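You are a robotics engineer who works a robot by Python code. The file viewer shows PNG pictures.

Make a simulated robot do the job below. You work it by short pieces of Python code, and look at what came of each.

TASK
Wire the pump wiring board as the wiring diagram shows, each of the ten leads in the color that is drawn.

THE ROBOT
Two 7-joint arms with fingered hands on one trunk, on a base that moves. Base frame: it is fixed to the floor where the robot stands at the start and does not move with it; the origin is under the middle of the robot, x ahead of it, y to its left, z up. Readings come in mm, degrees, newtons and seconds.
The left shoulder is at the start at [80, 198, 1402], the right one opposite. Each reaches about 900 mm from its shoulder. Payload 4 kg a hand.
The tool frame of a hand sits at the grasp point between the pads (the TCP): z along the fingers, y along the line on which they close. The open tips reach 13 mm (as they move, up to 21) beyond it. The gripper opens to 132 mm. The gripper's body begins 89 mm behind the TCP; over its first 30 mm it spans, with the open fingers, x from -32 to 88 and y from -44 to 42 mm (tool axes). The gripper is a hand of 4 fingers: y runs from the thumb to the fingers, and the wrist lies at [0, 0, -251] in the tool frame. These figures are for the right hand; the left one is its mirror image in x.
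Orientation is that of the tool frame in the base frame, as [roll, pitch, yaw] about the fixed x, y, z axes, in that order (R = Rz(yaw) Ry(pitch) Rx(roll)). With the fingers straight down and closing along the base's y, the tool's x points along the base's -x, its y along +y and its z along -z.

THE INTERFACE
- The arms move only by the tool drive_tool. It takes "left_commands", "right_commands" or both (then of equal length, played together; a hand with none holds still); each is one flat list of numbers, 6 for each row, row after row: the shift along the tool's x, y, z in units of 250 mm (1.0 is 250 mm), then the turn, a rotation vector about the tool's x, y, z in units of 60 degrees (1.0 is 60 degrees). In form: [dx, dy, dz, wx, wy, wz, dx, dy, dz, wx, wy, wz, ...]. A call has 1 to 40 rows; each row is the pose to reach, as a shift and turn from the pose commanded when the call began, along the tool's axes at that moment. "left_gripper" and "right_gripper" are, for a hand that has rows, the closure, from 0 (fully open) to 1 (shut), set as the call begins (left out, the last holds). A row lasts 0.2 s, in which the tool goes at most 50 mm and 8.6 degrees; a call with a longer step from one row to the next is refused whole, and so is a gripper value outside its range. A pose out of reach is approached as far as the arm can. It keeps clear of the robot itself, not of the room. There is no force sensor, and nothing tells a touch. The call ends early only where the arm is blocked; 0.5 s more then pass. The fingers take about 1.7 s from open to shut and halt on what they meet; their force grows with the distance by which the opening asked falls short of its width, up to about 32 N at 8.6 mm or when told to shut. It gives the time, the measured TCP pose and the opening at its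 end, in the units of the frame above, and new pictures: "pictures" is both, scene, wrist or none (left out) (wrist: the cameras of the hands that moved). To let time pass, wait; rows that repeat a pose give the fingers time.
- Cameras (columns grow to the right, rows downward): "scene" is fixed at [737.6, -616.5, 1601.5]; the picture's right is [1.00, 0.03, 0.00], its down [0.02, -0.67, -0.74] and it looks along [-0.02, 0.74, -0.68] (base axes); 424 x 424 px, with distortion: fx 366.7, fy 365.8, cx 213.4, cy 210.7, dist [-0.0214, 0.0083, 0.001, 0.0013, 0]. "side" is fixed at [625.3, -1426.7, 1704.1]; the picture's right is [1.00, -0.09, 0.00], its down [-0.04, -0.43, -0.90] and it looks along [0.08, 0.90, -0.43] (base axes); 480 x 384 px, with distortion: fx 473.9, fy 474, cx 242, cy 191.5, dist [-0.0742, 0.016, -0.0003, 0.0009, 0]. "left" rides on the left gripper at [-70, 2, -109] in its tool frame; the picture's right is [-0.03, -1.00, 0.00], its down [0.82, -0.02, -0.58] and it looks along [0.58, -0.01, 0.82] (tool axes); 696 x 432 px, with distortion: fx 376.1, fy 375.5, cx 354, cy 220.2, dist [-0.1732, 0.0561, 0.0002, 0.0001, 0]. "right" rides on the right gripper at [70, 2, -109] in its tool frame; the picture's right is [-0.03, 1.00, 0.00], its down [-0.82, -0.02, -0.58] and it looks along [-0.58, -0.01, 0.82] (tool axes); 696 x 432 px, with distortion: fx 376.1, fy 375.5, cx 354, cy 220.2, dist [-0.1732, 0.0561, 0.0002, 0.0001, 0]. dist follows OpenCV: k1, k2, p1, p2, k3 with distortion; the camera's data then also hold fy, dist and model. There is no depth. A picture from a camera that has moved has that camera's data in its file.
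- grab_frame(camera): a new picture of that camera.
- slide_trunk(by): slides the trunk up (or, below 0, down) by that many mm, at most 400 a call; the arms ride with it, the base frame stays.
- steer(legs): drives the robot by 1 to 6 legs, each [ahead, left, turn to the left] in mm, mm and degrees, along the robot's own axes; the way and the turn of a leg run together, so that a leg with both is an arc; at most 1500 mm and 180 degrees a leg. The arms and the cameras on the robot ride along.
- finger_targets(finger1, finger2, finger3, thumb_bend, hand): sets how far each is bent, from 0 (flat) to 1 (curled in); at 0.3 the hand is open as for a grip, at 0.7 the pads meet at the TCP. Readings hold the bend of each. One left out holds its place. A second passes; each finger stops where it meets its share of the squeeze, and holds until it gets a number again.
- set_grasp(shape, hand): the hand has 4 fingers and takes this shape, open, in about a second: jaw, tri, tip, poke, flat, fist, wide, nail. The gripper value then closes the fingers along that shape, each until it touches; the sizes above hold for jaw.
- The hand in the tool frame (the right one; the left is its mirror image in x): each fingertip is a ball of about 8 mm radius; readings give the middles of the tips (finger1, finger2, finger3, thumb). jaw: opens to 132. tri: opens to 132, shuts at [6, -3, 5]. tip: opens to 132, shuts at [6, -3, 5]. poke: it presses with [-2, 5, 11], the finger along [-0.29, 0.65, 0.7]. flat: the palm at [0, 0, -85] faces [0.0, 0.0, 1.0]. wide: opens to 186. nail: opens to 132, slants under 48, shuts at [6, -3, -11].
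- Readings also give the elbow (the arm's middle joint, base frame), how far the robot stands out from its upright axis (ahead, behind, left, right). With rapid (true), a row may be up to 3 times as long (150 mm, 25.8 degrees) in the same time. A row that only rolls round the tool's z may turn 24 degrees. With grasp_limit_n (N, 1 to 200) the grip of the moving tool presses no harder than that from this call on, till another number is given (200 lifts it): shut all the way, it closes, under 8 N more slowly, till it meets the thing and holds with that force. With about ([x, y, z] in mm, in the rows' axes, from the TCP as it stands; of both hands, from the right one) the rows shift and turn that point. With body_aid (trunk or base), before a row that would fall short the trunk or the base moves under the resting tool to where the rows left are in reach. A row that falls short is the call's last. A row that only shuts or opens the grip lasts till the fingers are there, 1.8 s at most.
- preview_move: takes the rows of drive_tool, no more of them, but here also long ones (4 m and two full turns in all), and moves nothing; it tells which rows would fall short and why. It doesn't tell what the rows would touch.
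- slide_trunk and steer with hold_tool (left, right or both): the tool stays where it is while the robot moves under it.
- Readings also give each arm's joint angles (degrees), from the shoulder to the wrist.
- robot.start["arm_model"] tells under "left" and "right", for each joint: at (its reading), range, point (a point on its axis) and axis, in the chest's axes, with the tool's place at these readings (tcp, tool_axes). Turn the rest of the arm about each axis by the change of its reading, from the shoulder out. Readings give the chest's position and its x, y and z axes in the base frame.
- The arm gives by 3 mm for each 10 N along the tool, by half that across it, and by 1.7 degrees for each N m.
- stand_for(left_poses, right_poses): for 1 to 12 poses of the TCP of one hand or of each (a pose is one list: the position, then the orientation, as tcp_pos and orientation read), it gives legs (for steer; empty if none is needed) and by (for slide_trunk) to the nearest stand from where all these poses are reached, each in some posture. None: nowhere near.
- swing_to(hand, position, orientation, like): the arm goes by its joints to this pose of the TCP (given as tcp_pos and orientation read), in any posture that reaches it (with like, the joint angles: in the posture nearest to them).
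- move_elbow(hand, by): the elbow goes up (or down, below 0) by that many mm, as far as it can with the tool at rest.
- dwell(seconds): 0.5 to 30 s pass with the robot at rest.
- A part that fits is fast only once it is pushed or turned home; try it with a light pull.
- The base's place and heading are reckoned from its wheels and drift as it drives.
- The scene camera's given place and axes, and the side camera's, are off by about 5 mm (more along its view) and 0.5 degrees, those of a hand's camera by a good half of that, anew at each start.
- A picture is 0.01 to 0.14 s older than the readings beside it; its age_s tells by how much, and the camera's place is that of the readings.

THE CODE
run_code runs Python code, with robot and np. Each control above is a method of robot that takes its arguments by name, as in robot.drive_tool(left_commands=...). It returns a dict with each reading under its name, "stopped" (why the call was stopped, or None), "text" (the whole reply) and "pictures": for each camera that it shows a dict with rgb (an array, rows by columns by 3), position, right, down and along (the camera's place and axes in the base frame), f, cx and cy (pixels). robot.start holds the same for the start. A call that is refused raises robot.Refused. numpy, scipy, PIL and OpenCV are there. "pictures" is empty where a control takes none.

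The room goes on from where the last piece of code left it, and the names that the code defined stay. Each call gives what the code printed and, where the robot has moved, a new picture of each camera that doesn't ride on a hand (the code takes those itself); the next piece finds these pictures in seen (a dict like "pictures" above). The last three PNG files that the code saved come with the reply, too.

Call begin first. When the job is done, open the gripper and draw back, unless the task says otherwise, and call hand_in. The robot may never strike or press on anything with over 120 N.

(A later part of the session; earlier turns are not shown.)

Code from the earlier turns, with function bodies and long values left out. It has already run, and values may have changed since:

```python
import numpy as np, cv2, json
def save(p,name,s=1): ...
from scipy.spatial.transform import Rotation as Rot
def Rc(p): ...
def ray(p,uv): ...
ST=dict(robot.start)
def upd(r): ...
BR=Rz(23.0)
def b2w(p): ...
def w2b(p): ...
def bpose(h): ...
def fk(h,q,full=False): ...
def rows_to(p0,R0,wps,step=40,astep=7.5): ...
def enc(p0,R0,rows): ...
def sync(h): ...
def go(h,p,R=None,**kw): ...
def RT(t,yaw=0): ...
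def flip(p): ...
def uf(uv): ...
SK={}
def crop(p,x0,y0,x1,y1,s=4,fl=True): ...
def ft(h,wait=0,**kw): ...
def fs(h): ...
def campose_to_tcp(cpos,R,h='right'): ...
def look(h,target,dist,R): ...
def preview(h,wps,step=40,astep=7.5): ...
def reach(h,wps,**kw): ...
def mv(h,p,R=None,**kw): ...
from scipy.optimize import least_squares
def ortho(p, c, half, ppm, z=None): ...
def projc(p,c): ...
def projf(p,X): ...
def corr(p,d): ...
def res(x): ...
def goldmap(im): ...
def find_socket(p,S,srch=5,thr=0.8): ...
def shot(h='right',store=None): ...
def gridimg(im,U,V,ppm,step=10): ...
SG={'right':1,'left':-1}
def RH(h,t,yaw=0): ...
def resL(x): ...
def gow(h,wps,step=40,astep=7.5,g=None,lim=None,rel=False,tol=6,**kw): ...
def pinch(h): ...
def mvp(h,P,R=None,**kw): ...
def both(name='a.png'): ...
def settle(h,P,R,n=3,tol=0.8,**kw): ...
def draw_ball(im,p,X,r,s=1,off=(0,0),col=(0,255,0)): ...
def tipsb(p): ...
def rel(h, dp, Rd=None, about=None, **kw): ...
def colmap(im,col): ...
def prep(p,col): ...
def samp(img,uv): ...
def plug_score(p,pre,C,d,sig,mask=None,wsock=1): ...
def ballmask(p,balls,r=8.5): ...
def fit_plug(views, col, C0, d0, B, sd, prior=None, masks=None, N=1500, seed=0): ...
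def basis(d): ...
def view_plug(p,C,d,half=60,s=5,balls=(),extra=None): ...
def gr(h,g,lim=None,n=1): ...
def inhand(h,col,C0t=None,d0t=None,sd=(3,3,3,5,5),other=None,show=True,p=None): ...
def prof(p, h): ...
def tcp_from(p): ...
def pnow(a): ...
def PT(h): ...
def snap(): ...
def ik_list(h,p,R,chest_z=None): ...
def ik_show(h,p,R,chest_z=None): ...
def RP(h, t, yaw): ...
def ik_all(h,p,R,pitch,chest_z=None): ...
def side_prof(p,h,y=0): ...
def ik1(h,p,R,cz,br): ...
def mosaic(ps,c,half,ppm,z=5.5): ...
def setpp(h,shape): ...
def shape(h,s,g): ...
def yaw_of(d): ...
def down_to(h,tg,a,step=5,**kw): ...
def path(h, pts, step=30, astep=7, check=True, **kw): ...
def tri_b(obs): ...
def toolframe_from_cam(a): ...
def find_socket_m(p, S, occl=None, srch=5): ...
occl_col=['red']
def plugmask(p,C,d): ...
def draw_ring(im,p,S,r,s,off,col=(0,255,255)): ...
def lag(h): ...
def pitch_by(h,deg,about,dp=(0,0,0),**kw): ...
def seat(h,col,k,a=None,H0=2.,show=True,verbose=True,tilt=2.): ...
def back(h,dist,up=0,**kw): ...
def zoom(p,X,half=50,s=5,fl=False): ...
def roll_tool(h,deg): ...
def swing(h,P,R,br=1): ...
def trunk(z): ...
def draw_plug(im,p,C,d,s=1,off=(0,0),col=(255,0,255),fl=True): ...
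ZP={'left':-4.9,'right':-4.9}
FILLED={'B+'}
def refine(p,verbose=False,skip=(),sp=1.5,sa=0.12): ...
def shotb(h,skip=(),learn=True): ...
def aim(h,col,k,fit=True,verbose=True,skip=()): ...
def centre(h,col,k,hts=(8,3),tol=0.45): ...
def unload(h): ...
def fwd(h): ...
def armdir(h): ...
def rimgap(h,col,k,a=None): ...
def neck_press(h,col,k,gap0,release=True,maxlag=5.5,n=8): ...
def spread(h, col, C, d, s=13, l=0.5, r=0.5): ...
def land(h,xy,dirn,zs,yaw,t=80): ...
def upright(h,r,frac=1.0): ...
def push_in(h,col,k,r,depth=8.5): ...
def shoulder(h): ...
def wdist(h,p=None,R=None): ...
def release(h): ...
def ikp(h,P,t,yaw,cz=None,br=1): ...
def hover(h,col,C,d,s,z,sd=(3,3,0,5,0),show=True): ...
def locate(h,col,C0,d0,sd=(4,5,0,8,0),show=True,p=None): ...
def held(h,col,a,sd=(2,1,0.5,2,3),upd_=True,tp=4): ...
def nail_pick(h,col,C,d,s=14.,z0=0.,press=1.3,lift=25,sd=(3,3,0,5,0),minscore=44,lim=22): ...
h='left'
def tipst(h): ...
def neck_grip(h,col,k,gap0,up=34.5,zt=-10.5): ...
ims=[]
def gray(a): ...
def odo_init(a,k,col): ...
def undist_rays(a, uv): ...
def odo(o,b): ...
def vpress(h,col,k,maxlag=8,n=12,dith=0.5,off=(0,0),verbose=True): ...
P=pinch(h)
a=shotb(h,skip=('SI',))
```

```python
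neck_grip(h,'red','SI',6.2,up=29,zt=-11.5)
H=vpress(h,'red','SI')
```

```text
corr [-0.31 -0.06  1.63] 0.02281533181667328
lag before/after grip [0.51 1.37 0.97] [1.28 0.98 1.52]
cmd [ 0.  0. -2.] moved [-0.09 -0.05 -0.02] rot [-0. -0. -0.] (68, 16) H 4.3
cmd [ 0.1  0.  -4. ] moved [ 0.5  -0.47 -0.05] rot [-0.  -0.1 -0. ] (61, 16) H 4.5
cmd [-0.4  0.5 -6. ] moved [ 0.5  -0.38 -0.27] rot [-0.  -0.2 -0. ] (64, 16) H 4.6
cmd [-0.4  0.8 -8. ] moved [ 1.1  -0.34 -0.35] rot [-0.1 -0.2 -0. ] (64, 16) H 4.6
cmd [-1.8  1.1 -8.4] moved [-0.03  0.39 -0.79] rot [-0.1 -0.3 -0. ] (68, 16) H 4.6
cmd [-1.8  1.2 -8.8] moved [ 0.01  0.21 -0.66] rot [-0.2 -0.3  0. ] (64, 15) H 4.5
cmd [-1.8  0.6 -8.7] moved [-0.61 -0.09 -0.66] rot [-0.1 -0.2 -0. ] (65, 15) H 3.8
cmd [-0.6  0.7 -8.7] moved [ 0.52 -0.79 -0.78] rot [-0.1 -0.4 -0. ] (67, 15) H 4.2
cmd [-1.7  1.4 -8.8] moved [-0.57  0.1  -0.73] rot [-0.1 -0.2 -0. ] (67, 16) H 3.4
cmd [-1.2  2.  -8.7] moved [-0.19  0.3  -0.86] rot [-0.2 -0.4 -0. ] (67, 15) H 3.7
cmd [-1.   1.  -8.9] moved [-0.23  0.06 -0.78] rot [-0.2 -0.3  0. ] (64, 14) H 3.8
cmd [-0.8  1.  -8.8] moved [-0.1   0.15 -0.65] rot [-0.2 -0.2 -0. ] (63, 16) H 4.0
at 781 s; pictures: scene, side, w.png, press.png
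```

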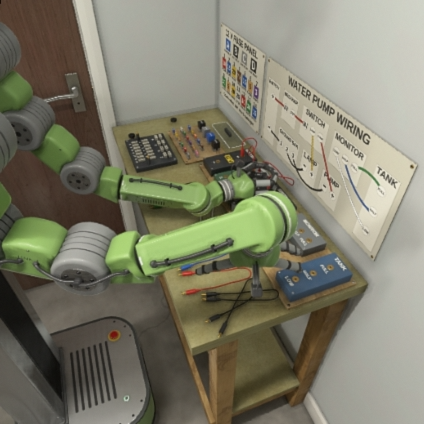

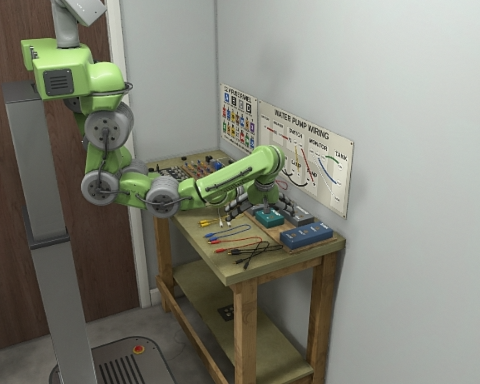

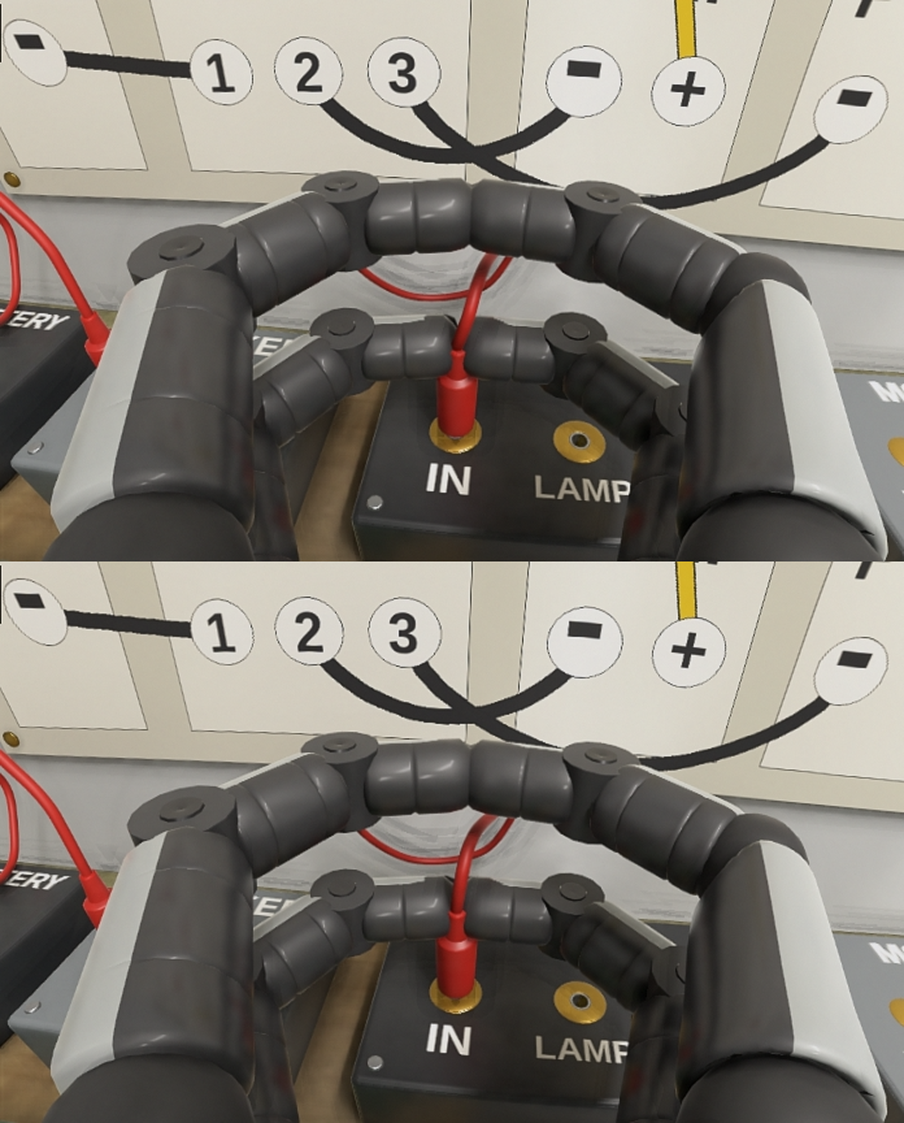

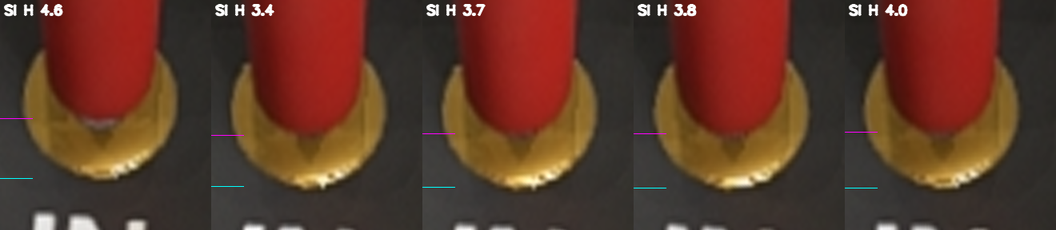

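```python
def standfit(h,col,k,a,gap):
    occl_col[0]=col; S,err=find_socket_m(a,SK[k],plugmask(a,SK[k]+[0,0,gap],np.array([0,0,-1.])))
    if S is None or err>0.08: S=SK[k].copy()
    pp,RR=toolframe_from_cam(a); tb=pp+a['tips']@RR.T
    def prior(C,d):
        q=C+d*(((C[:,2]-S[2])+(12-(C[:,2]-S[2]))/2)/-d[:,2])[:,None]; return ((q[:,:2]-S[:2])**2).sum(1)/(2*0.15**2)
    C,d,s=fit_plug([a],col,S+[0,0,gap],np.array([0,0,-1.]),np.array([[1,0,0],[0,1,0],[0,0,1],[1,0,0],[0,1,0]]),(0.7,0.7,2,4,4),prior=prior,masks=[ballmask(a,tb,8.2)],N=700)
    return C,d,s,S
def vpress(h,col,k,maxlag=7,n=16,cands=None,verbose=True,Hok=1.4,want=None):
    a0=shotb(h,skip=(k,),learn=False); o=odo_init(a0,k,col); e=armdir(h); sd_=np.cross([0,0,1],e); B_=np.array([e,sd_,[0,0,1]])
    H0,im=rimgap(h,col,k,a0); C,d,s,S=standfit(h,col,k,a0,np.clip(H0,1,8)); lean=B_[:2]@(-d*(33+C[2]-40)); print('stand gap %.1f lean'%(C[2]-40),lean,'sc %.0f H0 %.1f'%(s,H0))
    c0=np.clip(-lean*0.7,-2,2)
    cands=cands or [c0+np.array(q) for q in [(0,0),(1,0),(-1,0),(0,1),(0,-1),(2,0),(-2,0),(1,1),(1,-1),(3,0),(-3,0)]]
    cmd=np.zeros(3); x=np.zeros(3); zs=[0]; ims=[im]; good=0; j=0
    for i in range(n):
        load=x[2]-cmd[2]; tg=np.array(cands[j%len(cands)],float); dz=-np.clip(maxlag-load,-1,2.5)
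        d=np.r_[(tg-x[:2])*0.9+[0.15*dz,0],dz]; cmd=cmd+d; rel(h,B_.T@d,step=1,tol=18)
        b=shotb(h,skip=(k,),learn=False); X=odo(o,b); x=B_@X[:3]; H,im=rimgap(h,col,k,b); ims.append(im); zs.append(x[2]); load=x[2]-cmd[2]
        if verbose: print('cmd',np.round(cmd,1),'moved',np.round(x,2),o['q'],'H %.1f'%H)
        if want is not None and -x[2]>=want: break
        good=good+1 if H<Hok else 0; stuck=zs[-2]-zs[-1]<0.35
        if good>=2 and load>4 and stuck: break
        if stuck and load>maxlag-1.5 and good==0: j+=1
    save(np.vstack([a0['rgb'][100:],b['rgb'][100:]]),'w.png',1.2); save(np.hstack(ims[:1]+ims[1:][-4:]),'press.png',0.8)
    rel(h,B_.T@(x-cmd),step=2,tol=18); return H
H=vpress(h,'red','SI')
```

```text
stand gap 0.7 lean [-1.83 -0.49] sc 46 H0 3.9
cmd [ 0.8  0.3 -2.5] moved [ 0.04  0.07 -0.25] (65, 17) H 3.8
cmd [ 1.5  0.5 -5. ] moved [ 1.01  0.17 -0.26] (62, 17) H 4.1
cmd [ 1.4  0.7 -7.3] moved [ 2.18  0.14 -0.44] (60, 16) H 4.6
cmd [ 1.5  0.9 -7.4] moved [ 2.12  0.34 -0.47] (60, 15) H 4.6
cmd [-0.2  0.9 -7.5] moved [ 0.92  0.75 -0.51] (62, 17) H 3.7
cmd [ 0.2  1.4 -7.5] moved [ 0.88  0.85 -0.6 ] (62, 17) H 3.7
cmd [ 0.5  0.1 -7.6] moved [ 1.59 -0.43 -0.6 ] (60, 16) H 3.9
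cmd [ 2.   0.7 -7.6] moved [ 2.69 -0.51 -0.63] (62, 17) H 4.3
cmd [-1.   1.5 -7.6] moved [ 0.76  0.66 -0.69] (59, 17) H 3.3
cmd [ 0.3  2.1 -7.7] moved [ 1.65  0.95 -0.61] (61, 16) H 3.8
cmd [ 0.9  0.7 -7.6] moved [ 1.72  0.6  -0.55] (62, 16) H 3.8
cmd [ 3.2  0.4 -7.5] moved [ 3.67 -0.18 -0.66] (62, 16) H 3.9
cmd [-1.6  0.9 -7.7] moved [ 1.56  0.02 -0.67] (60, 17) H 3.0
cmd [-1.9  1.2 -7.7] moved [ 1.43  0.32 -0.59] (61, 17) H 3.0
cmd [-1.1  1.2 -7.6] moved [ 1.4   0.35 -0.56] (59, 17) H 3.0
cmd [-2.1  1.2 -7.6] moved [ 1.25  0.37 -0.52] (60, 16) H 3.2
at 793 s; pictures: scene, side, w.png, press.png
```

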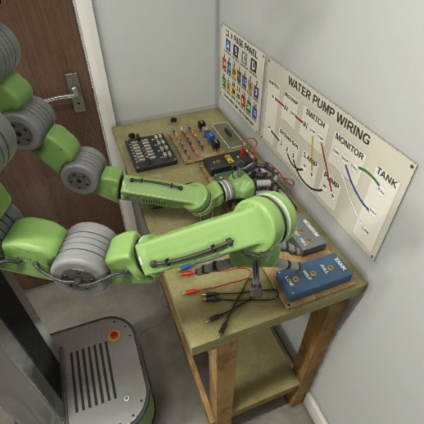

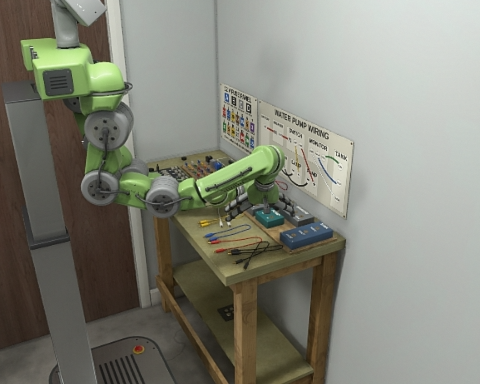

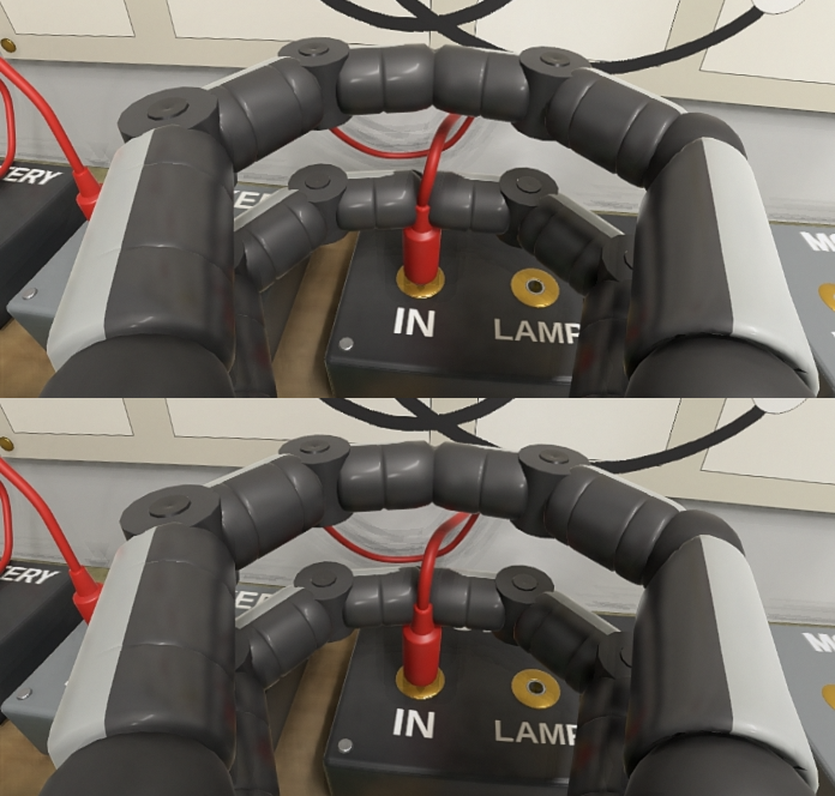

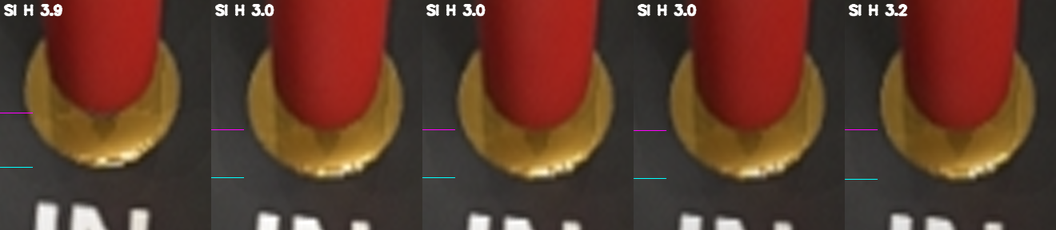

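```python
gr(h,0.8,lim=200); upd(robot.dwell(seconds=0.5))
print(ZP)
for i in range(3):
    rel(h,[-1,0,-2],step=3)
    a=shotb(h,skip=('SI',),learn=False); C,d,s,S=standfit(h,'red','SI',a,3); pp,RR=toolframe_from_cam(a)
    print('C',C-S,'S',S-SK['SI'],'d',d,'sc %.0f'%s,'body pt in tool',RR.T@(C-19*d-pp),rimgap(h,'red','SI',a)[0], bpose(h)[0])
save(a['rgb'],'w.png',1.5)
```

```text
{'left': -4.9, 'right': -4.9}
C [ 0.33 -0.06  5.05] S [-0.55 -0.26  0.  ] d [-0.04  0.01 -1.  ] sc 51 body pt in tool [ 25.33   0.53 -10.82] 4.56705317818003 [385.3  374.09  91.2 ]
C [ 0.47 -0.05  4.87] S [ 0.62 -0.54  0.  ] d [-0.06  0.01 -1.  ] sc 52 body pt in tool [25.29  0.5  -8.65] 5.330458173501574 [384.92 372.95  90.  ]
C [ 0.51 -0.06  4.86] S [ 0.57 -0.4   0.  ] d [-0.06  0.01 -1.  ] sc 49 body pt in tool [23.51  0.46 -7.45] 4.889902806104651 [382.53 373.96  87.7 ]
at 796 s; pictures: scene, side, w.png
```

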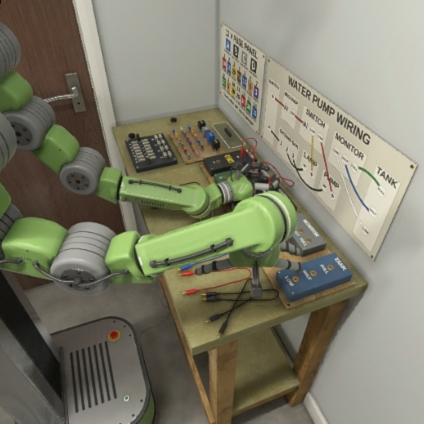

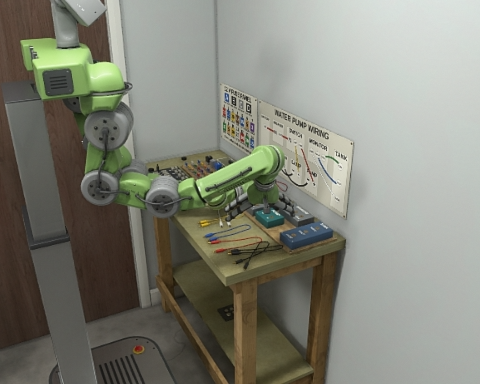

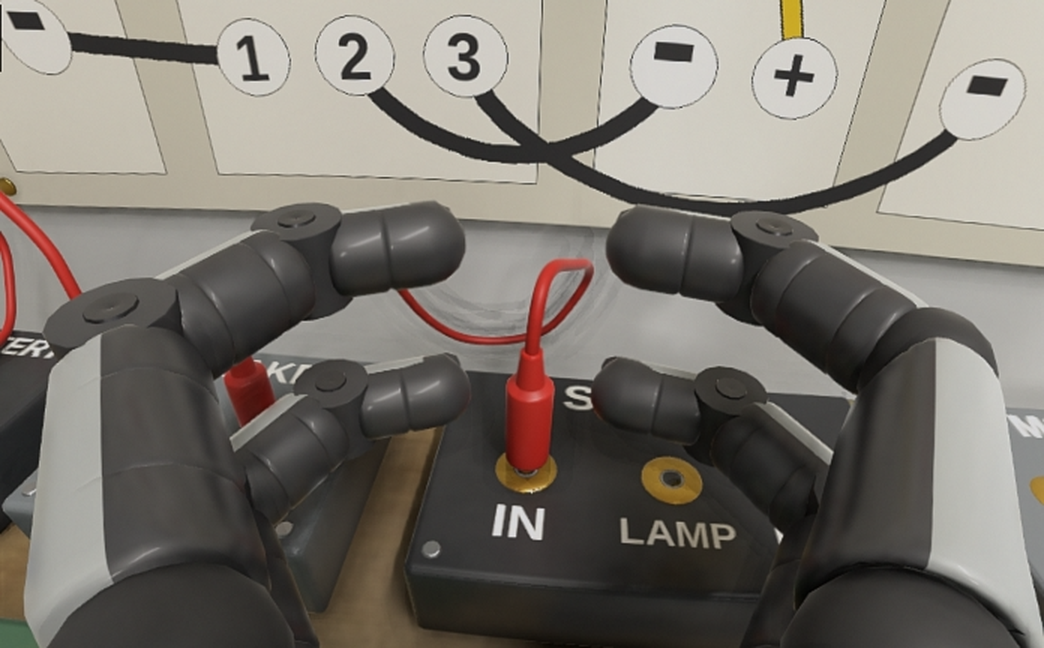

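```python
def body_grip(h,col,k,gap0,up=18,zt=None,lim=25):
    zt=ZP[h] if zt is None else zt; tgt=np.array([-(18+up)*SG[h],0,zt])
    pp,RR=toolframe_from_cam(shotb(h,skip=(k,),learn=False)); dv=RR@(RR.T@(SK[k]+[0,0,gap0]-pp)-tgt)
    if dv[2]>0: rel(h,[0,0,dv[2]],step=8); dv[2]=0
    rel(h,dv,step=8)
    for it in range(2):
        a=shotb(h,skip=(k,),learn=False); pp,RR=toolframe_from_cam(a); C,d,s,S=standfit(h,col,k,a,gap0); g=C[2]-S[2]
        if s<40: g=gap0
        dv=RR@(RR.T@(S+[0,0,g]-pp)-tgt); print('gap %.1f sc %.0f'%(g,s),'d',d[:2],'corr',dv)
        if np.linalg.norm(dv)<1: break
        rel(h,dv*(1 if it==0 else .6),step=3)
    gr(h,1.0,lim=lim); upd(robot.dwell(seconds=0.5)); return g
g=body_grip(h,'red','SI',4.9)
H=vpress(h,'red','SI')
```

```text
gap 4.2 sc 51 d [-0.1   0.01] corr [ 0.28 -1.24  0.24]
gap 5.3 sc 52 d [-0.05  0.01] corr [0.46 0.2  0.88]
stand gap 4.3 lean [3.39 1.3 ] sc 45 H0 5.3
cmd [-2.2 -0.8 -2.5] moved [-0.75 -0.56 -0.04] (75, 5) H 4.8
cmd [-3.7 -1.1 -5. ] moved [-1.27 -0.36 -0.06] (73, 5) H 4.6
cmd [-4.6 -1.6 -7.1] moved [-1.57 -0.56 -0.13] (70, 5) H 5.0
cmd [-4.1 -2.  -7.1] moved [-1.57 -0.7  -0.21] (71, 5) H 4.8
cmd [-5.4 -2.1 -7.2] moved [-1.9  -1.39 -0.6 ] (73, 5) H 4.2
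cmd [-6.5 -1.7 -7.6] moved [-2.27 -1.37 -0.75] (75, 5) H 4.1
cmd [-6.3 -0.4 -7.7] moved [-2.25 -1.28 -0.69] (73, 5) H 4.1
cmd [-6.  -1.  -7.7] moved [-2.32 -1.18 -0.67] (71, 5) H 4.0
cmd [-3.9 -0.7 -7.7] moved [-2.04 -1.17 -0.66] (73, 5) H 4.2
cmd [-5.7 -0.5 -7.7] moved [-2.05 -1.1  -0.75] (74, 5) H 4.0
cmd [-4.8  0.6 -7.7] moved [-2.28 -0.55 -0.82] (74, 5) H 4.4
cmd [-3.6 -0.7 -7.8] moved [-2.03 -0.24 -1.03] (71, 5) H 4.3
cmd [-0.9 -1.3 -8. ] moved [-0.46 -0.33 -1.37] (71, 5) H 4.4
cmd [-5.1 -1.8 -8.4] moved [-1.46 -0.65 -1.57] (72, 5) H 4.2
cmd [-5.6 -2.  -8.6] moved [-1.55 -0.91 -1.73] (67, 5) H 3.9
cmd [-5.1 -2.  -8.7] moved [-1.74 -1.01 -1.61] (69, 5) H 4.1
at 811 s; pictures: scene, side, w.png, press.png
```

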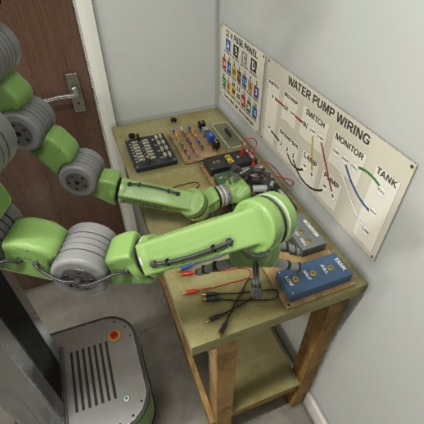

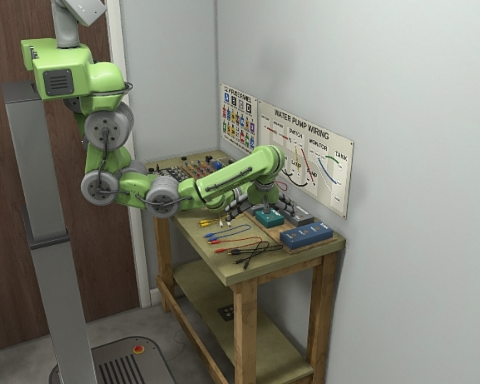

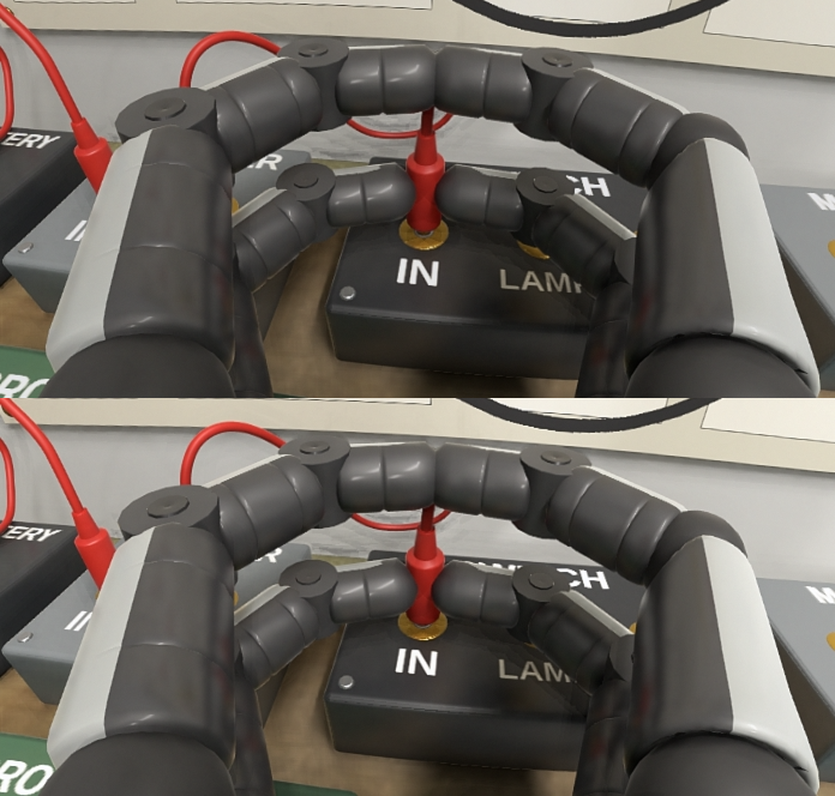

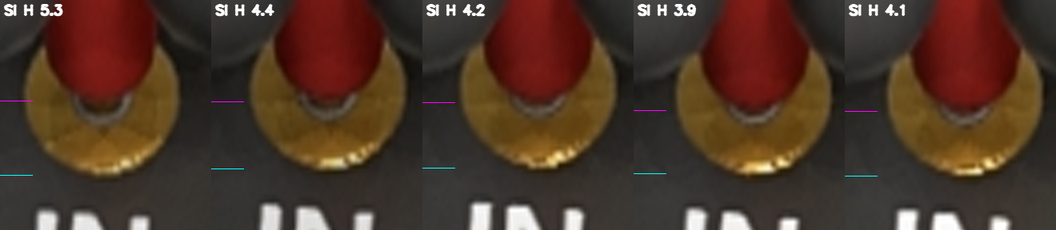

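```python
H=vpress(h,'red','SI',maxlag=11,n=11,cands=[(0.3,0.3),(1,0.3),(0.3,1.2),(-0.5,0.3),(0.3,-0.6),(1.5,1),(0.3,0.3)])
```

```text
stand gap 4.1 lean [1.55 0.73] sc 48 H0 4.3
cmd [-0.1  0.3 -2.5] moved [-0.06  0.01  0.05] (76, 6) H 4.3
cmd [-0.2  0.5 -5. ] moved [-0.02 -0.03  0.07] (67, 6) H 4.2
cmd [-0.2  0.8 -7.5] moved [ 0.28 -0.05 -0.12] (70, 6) H 4.3
cmd [ -0.6   1.1 -10. ] moved [ 0.43  0.03 -0.36] (69, 5) H 4.1
cmd [ -0.3   1.4 -11.4] moved [ 0.76  0.14 -1.07] (68, 5) H 3.9
cmd [ -0.2   1.5 -12.1] moved [ 1.27  0.4  -4.28] (54, 5) H 0.8
cmd [ -0.8   1.4 -14.6] moved [ 1.16  0.31 -5.37] (58, 5) H -0.1
cmd [ -1.2   1.4 -16.4] moved [ 1.31  0.33 -5.58] (59, 5) H -0.0
at 818 s; pictures: scene, side, w.png, press.png
```

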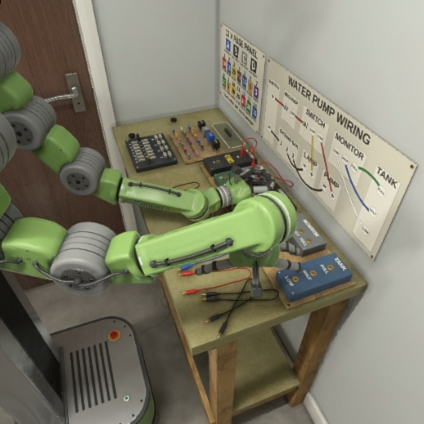

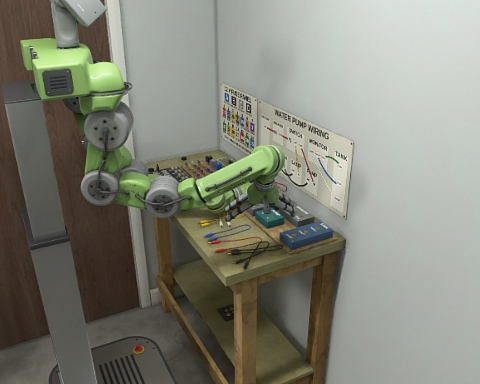

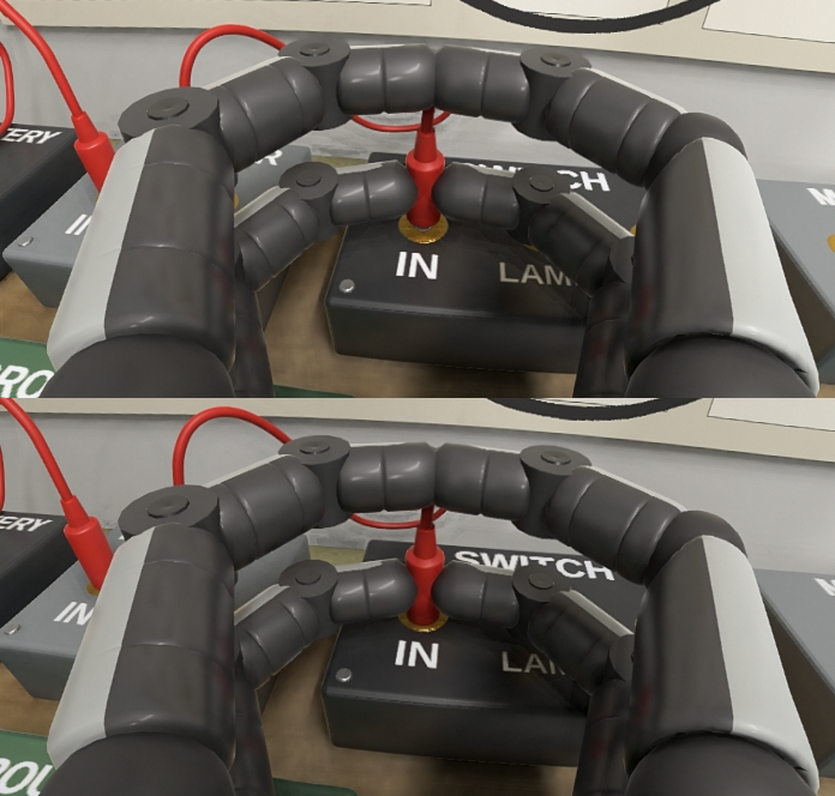

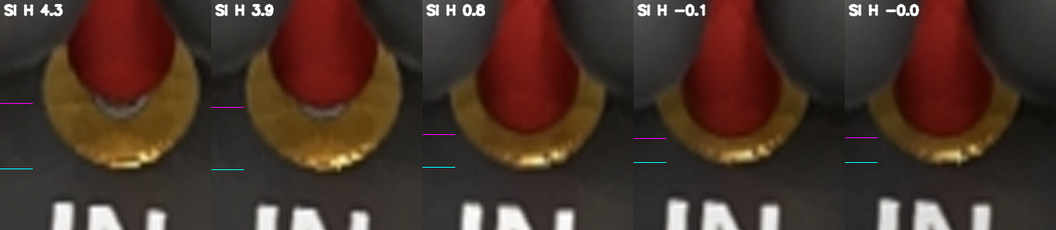

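```python
gr(h,0.8,lim=200); upd(robot.dwell(seconds=0.5)); H,im0=rimgap(h,'red','SI'); print('SI',H); FILLED.add('SI')
rel(h,[0,0,14],step=8); H,im1=rimgap(h,'red','SI'); print('SI',H)
back(h,45,5,step=8); gr(h,0.45,lim=200); upd(robot.dwell(seconds=0.5))
ims=[im0,im1]
for P,yw,ks in [((318,373,84),5,['SI']),((318,409,84),5,['SI','KO']),((318,440,84),5,['KO']),((318,480,84),5,['KI'])]:
    path(h,[(P,90,yw)],step=20); a=shotb(h)
    for k in ks:
        C,d,s,S=standfit(h,'red',k,a,1); H,im=rimgap(h,'red',k,a); print(k,'gap %.2f'%(C[2]-40),d[:2],'sc %.0f'%s,'H %.1f'%H); ims.append(im)
    if len(ks)==2: save(a['rgb'],'w.png',2)
save(np.vstack([np.hstack(ims[:4]),np.hstack(ims[4:]+[ims[0]*0])]),'g.png',1.2)
```

```text
SI 0.3923725660589057
SI 0.07465077419243638
SI gap 1.01 [0. 0.] sc 50 H 0.3
SI gap 1.28 [0.   0.01] sc 51 H 0.2
KO gap 1.07 [-0.02 -0.  ] sc 49 H 0.3
KO gap 2.74 [0.06 0.  ] sc 47 H 0.2
KI gap 0.51 [-0.02 -0.01] sc 49 H 0.3
at 828 s; pictures: scene, side, w.png, g.png
```

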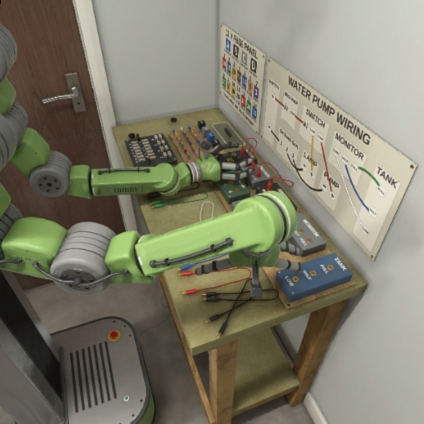

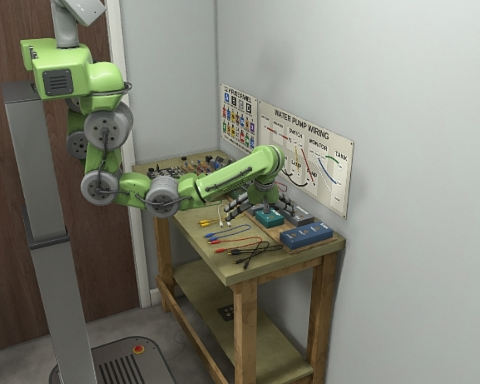

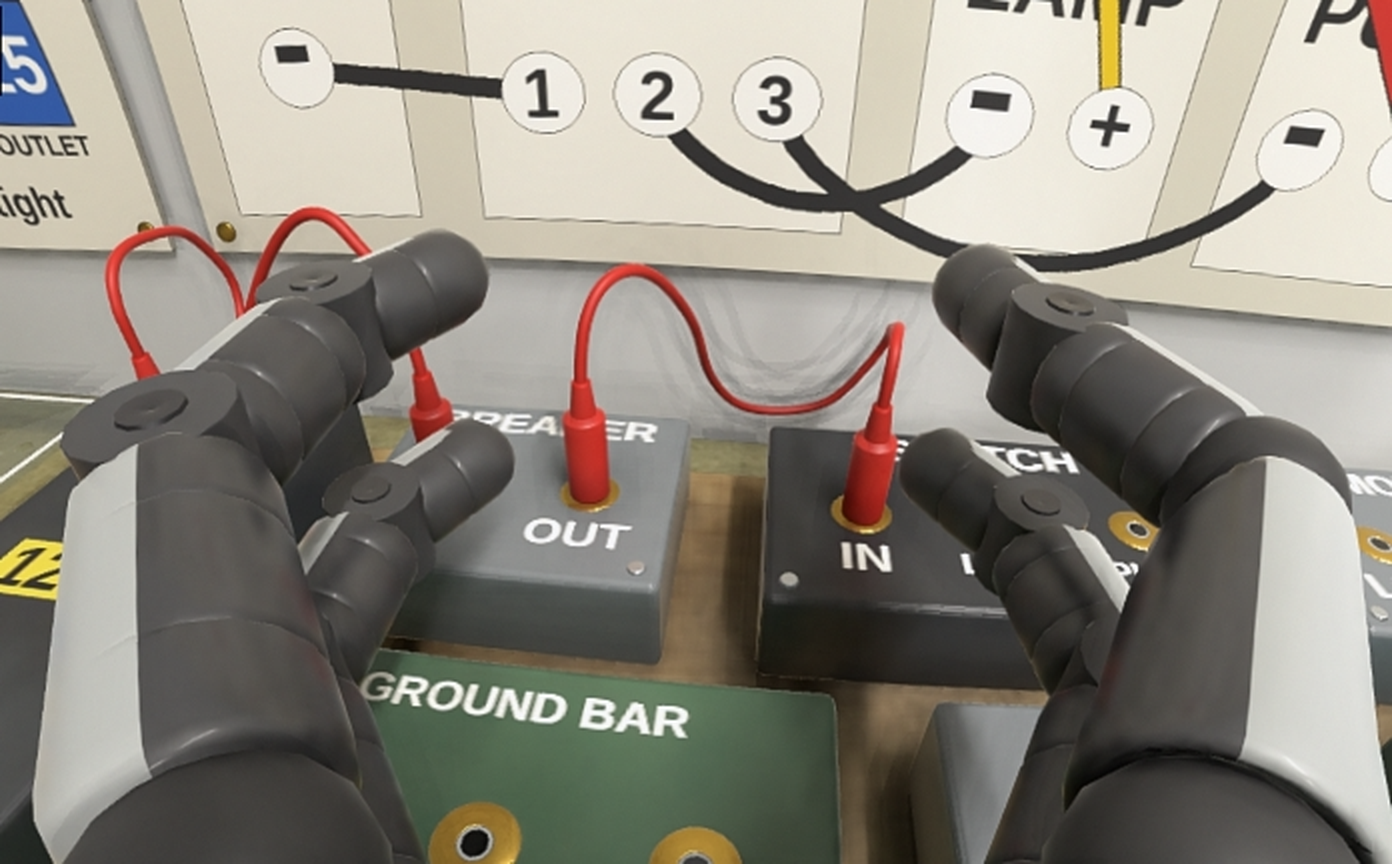

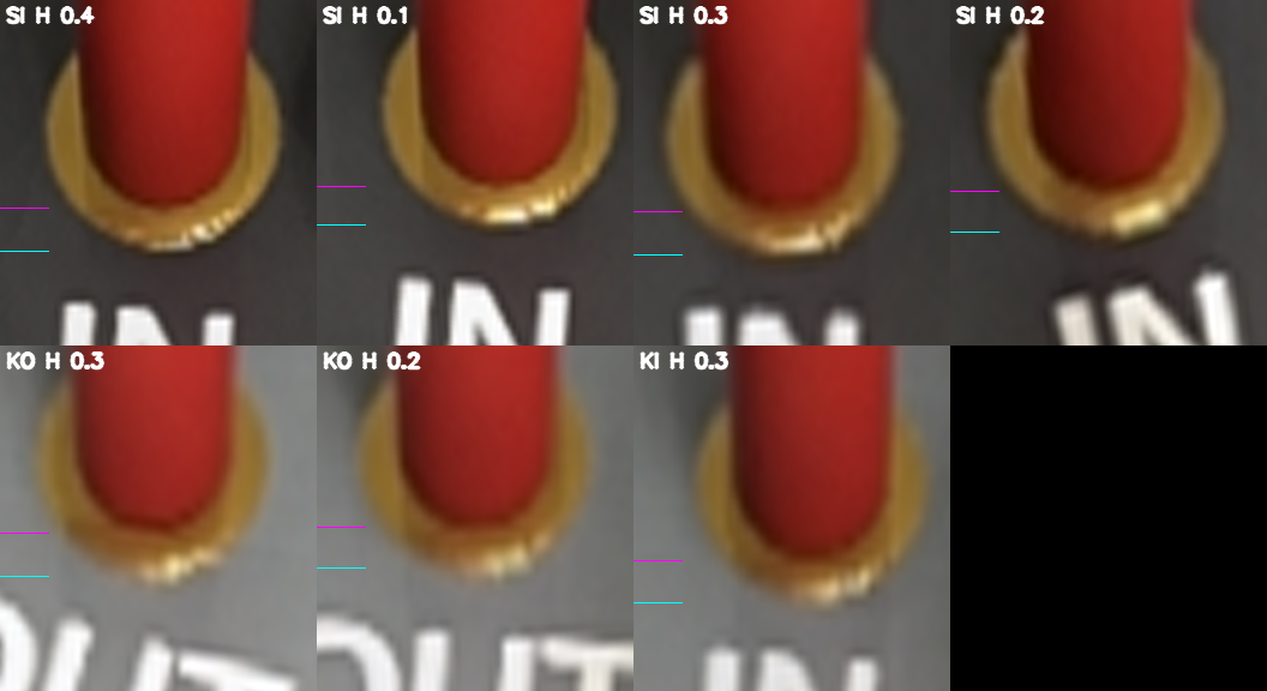

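```python
path(h,[((318,520,86),90,5),((318,571,86),90,5)],step=20); a=shotb(h)
H,im=rimgap(h,'red','B+',a); print('B+',H); save(im,'g.png',1.2); save(a['rgb'],'w.png',1.2)
```

```text
B+ 1.3447826238961134
at 829 s; pictures: scene, side, g.png, w.png
```

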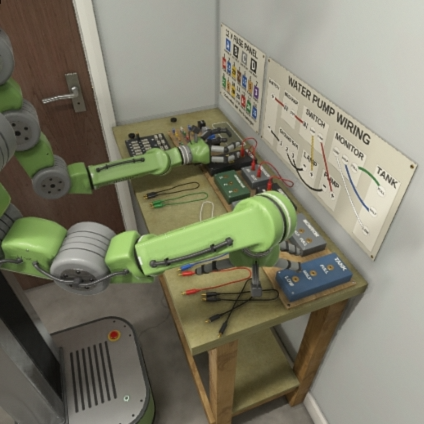

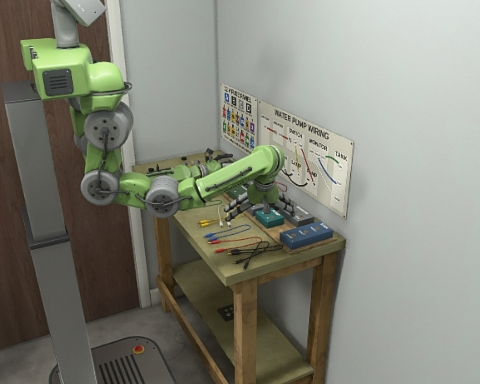

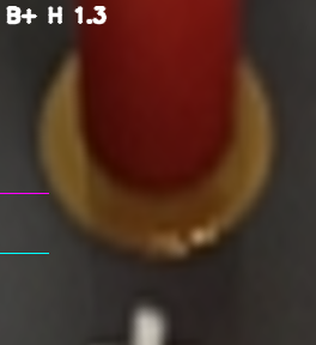

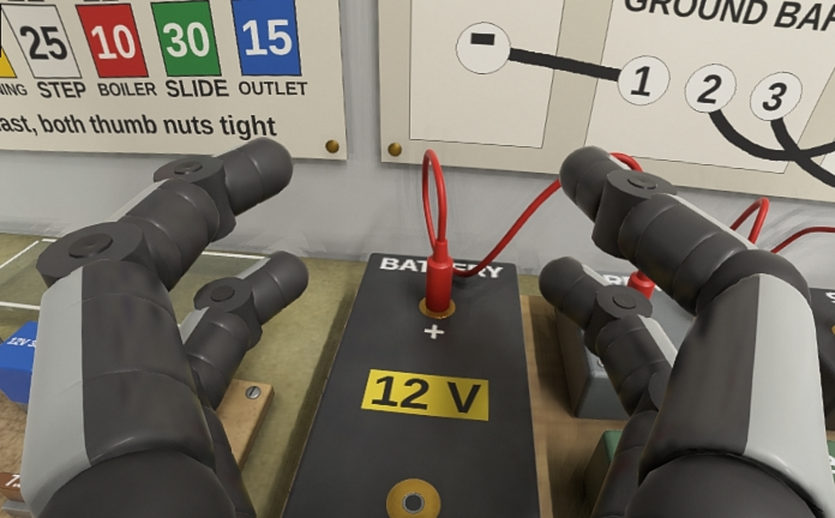

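```python
gr(h,0.8,lim=200); upd(robot.dwell(seconds=0.5))
g=body_grip(h,'red','B+',1.3,up=19)
H=vpress(h,'red','B+',maxlag=11,n=7,cands=[(0,0),(0.7,0.3),(-0.7,0)],Hok=0.5)
gr(h,0.8,lim=200); upd(robot.dwell(seconds=0.5)); print(rimgap(h,'red','B+')[0])
back(h,50,3,step=8); H,im=rimgap(h,'red','B+'); print(H); save(im,'g.png')
```

```text
gap 2.5 sc 50 d [0.03 0.  ] corr [-0.25 -0.08  1.73]
gap 2.3 sc 50 d [ 0.03 -0.  ] corr [-0.48 -0.49 -0.13]
stand gap 2.3 lean [-0.96  0.14] sc 44 H0 1.2
cmd [-0.4  0.  -2.5] moved [-0.29  0.01 -0.03] (106, 0) H 1.4
cmd [-0.5 -0.  -5. ] moved [ 0.29  0.05 -0.58] (105, 0) H 0.9
cmd [-1.1 -0.1 -7.5] moved [ 0.11  0.15 -1.2 ] (105, 0) H 0.2
cmd [ -1.6  -0.2 -10. ] moved [ 0.42  0.27 -1.76] (104, 0) H 0.1
cmd [ -2.3  -0.4 -12.5] moved [ 0.32  0.09 -1.86] (104, 0) H 0.3
0.1505678345176437
0.5253490227164004
at 846 s; pictures: scene, side, w.png, press.png, g.png
```

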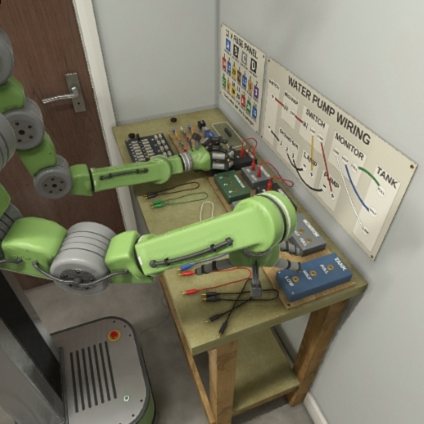

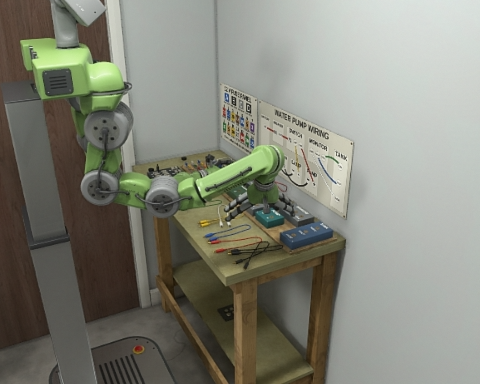

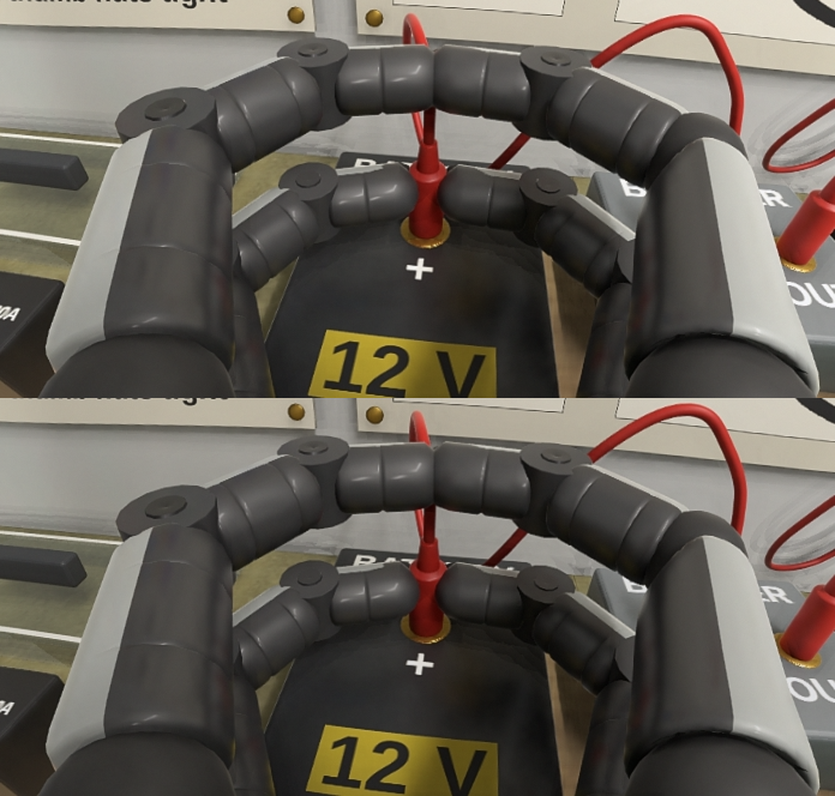

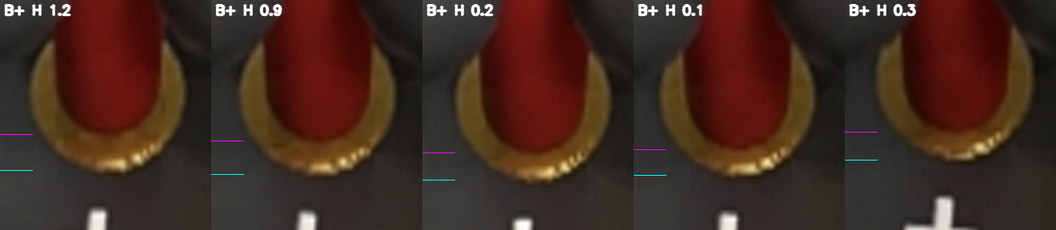

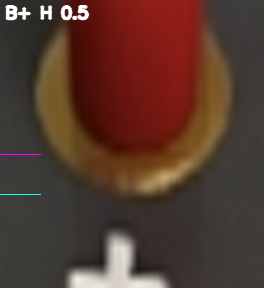

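```python
def odo_init(a,k,col):
    g=gray(a); m=np.zeros(g.shape,np.uint8); m[8:122,20:676]=255; cp=w2b(a['position'])
    uv=cv2.goodFeaturesToTrack(g,120,0.03,8,mask=m,blockSize=5).reshape(-1,2)
    D=undist_rays(a,uv)@BR; X=cp+D*((463-cp[0])/D[:,0])[:,None]; ok=(X[:,2]>25)&(D[:,0]>0.3)&(X[:,1]>-400); uv,X=uv[ok],X[ok]
    sy=projf(a,b2w(SK[k]))[1]
    m=np.zeros(g.shape,np.uint8); m[300:424,262:440]=255; m[:int(sy+20),322:386]=0; m[300:335,405:]=0; m[300:335,:290]=0
    u2=cv2.goodFeaturesToTrack(g,60,0.02,4,mask=m,blockSize=3); u2=np.zeros((0,2)) if u2 is None else u2.reshape(-1,2); D=undist_rays(a,u2)@BR; X2=cp+D*((39.8-cp[2])/D[:,2])[:,None]
    ok=(np.abs(X2[:,0]-SK[k][0])<(60 if k in('TF','TH') else 30))&(np.abs(X2[:,1]-SK[k][1])<36); u2,X2=u2[ok],X2[ok]
    pp,RR=toolframe_from_cam(a); P=pp+RR@np.array([-18.*SG[a['h']],0,-8])
    return dict(a=a,g=g,uv=np.vstack([uv,u2]).astype(np.float32),X=np.vstack([X,X2]),nw=len(uv),P=P,last=None)
path('left',[((290,575,150),90,5),((230,680,280),75,10)],step=30)
trunk(1390)
print(ST['right_joint angles'],bpose('right')[0],ST['left_joint angles'])
for P,t,y in [((46,470,10),0,0),((46,470,10),0,20),((46,470,200),0,0),((150,300,330),0,0),((150,300,330),40,-20),((250,200,330),80,-20),((373,147,60),90,-10),((373,50,60),90,-15),((373,50,60),90,0),((300,55,50),0,30),((300,55,50),0,0),((300,55,50),0,-30)]:
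    print(P,t,y,'|',ikp('right',P,t,y),'|',ikp('right',P,t,y,br=-1), '%.0f'%wdist('right',np.array(P,float),RP('right',t,y)))
print([(j['range']) for j in robot.start['arm_model']['right']['joints']] if 'joints' in robot.start['arm_model']['right'] else robot.start['arm_model']['right'])
```

```text
chest 1389.0
[23.3, -11.5, 64.5, 60.6, 146.9, 148.1, -53.3] [148.69  61.6  163.  ] [23.6, -24.1, 42.1, 105.9, 32.2, -58.9, 91.7]
(46, 470, 10) 0 0 | pit -10..5 j5 150..140 j6 95..116 j7 -73..-83 | pit -10..5 j5 28..38 j6 -95..-116 j7 164..174 540
(46, 470, 10) 0 20 | pit -10..5 j5 150..140 j6 95..116 j7 -92..-102 | pit -10..5 j5 28..38 j6 -95..-116 j7 145..155 540
(46, 470, 200) 0 0 | pit 10..30 j5 136..92 j6 124..177 j7 -87..-131 | pit 10..30 j5 43..87 j6 -124..-177 j7 179..-136 472
(150, 300, 330) 0 0 | pit 30..30 j5 92..92 j6 177..177 j7 -155..-155 | pit 30..30 j5 86..86 j6 -177..-177 j7 -161..-161 454
(150, 300, 330) 40 -20 | pit 40..55 j5 99..77 j6 129..154 j7 -95..-123 | pit 40..55 j5 12..28 j6 -129..-154 j7 178..-171 350
(250, 200, 330) 80 -20 | pit 20..40 j5 101..106 j6 64..77 j7 -50..-74 | pit 20..40 j5 -43..-29 j6 -64..-77 j7 164..149 365
(373, 147, 60) 90 -10 | pit -35..-25 j5 18..28 j6 45..35 j7 54..47 | pit -35..-25 j5 -138..-132 j6 -45..-35 j7 -102..-114 623
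(373, 50, 60) 90 -15 | pit -35..-25 j5 10..19 j6 43..32 j7 61..56 | pit -35..-25 j5 -147..-144 j6 -43..-32 j7 -96..-106 623
(373, 50, 60) 90 0 | pit -35..-25 j5 -30..-33 j6 42..31 j7 94..104 | pit -35..-25 j5 171..163 j6 -42..-31 j7 -63..-59 623
(300, 55, 50) 0 30 | pit -25..-10 j5 158..151 j6 76..95 j7 -147..-155 | pit -25..-10 j5 21..28 j6 -76..-95 j7 75..82 621
(300, 55, 50) 0 0 | pit -20..-10 j5 156..151 j6 82..95 j7 -121..-126 | pit -20..-10 j5 23..28 j6 -82..-95 j7 106..111 621
(300, 55, 50) 0 -30 | pit -15..-10 j5 153..151 j6 89..95 j7 -94..-97 | pit -15..-10 j5 26..28 j6 -89..-95 j7 138..140 621
{'at': [-21.76, -42.1, 90.22, 69.93, 105.82, 163.86, 37.58], 'range': [[-107.0, 107.0], [-66.0, 124.0], [-26.0, 95.0], [2.0, 147.0], [-164.0, 164.0], [-164.0, 164.0], [-172.0, 172.0]], 'point': [[78.8, -197.8, 100.2], [78.8, -197.8, 0.2], [-25.6, -239.5, -124.5], [112.9, -184.2, -209.7], [208.7, -146.0, -195.5], [378.7, -78.2, -97.8], [378.7, -78.1, -167.8]], 'axis': [[0.0008, 0.0002, -1.0], [0.3707, -0.9287, 0.0001], [0.3707, -0.9287, 0.0001], [0.3707, -0.9287, 0.0001], [0.8193, 0.3271, 0.4709], [0.6867, 0.5283, -0.4994], [0.0009, 0.0002, -1.0]], 'slides': [False, False, False, False, False, False, False], 'tcp': [378.9, -78.1, -349.2], 'tool_axes': [[-1.0, -0.0001, -0.0009], [0.0, 1.0, 0.0002], [0.0009, 0.0002, -1.0]]}
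at 851 s; pictures: scene, side
```

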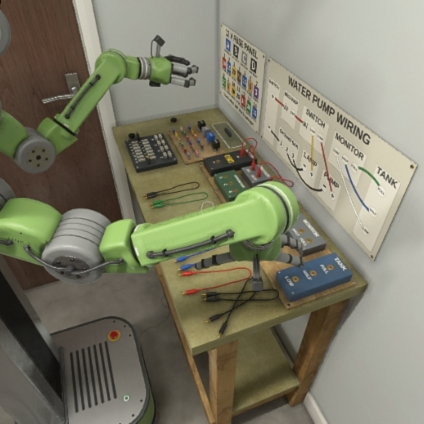

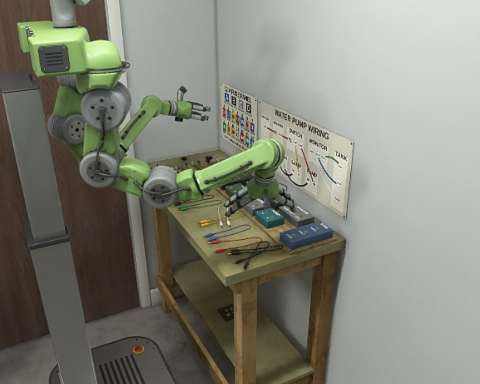

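```python
h='right'; shape(h,'jaw',0.0)
mvp(h,(120,130,170),RH(h,10,70))
swing(h,(40,330,140),RP(h,10,0))
ps=[]
for v in (330,480):
    path(h,[((50,v,140),10,0)]); ps.append(shot(h))
save(np.vstack([p['rgb'] for p in ps]),'w.png',1.3)
im,U,V=mosaic(ps,(130,420),(150,220),3); save(gridimg(im,U,V,3,20),'o.png')
print(ST['right_joint angles'],ST['right_elbow'])
```

```text
swing [ -36.  -32.   76.   71.  123.  136. -108.] [-36.1, -33.4, 78.7, 68.6, 124.2, 133.8, -106.3] [ 39.51 331.06 140.82]
[-50.9, -2.8, 64.2, 49.3, 124.3, 131.3, -90.0] [426.3, -71.1, 1174.9]
at 858 s; pictures: scene, side, w.png, o.png
```

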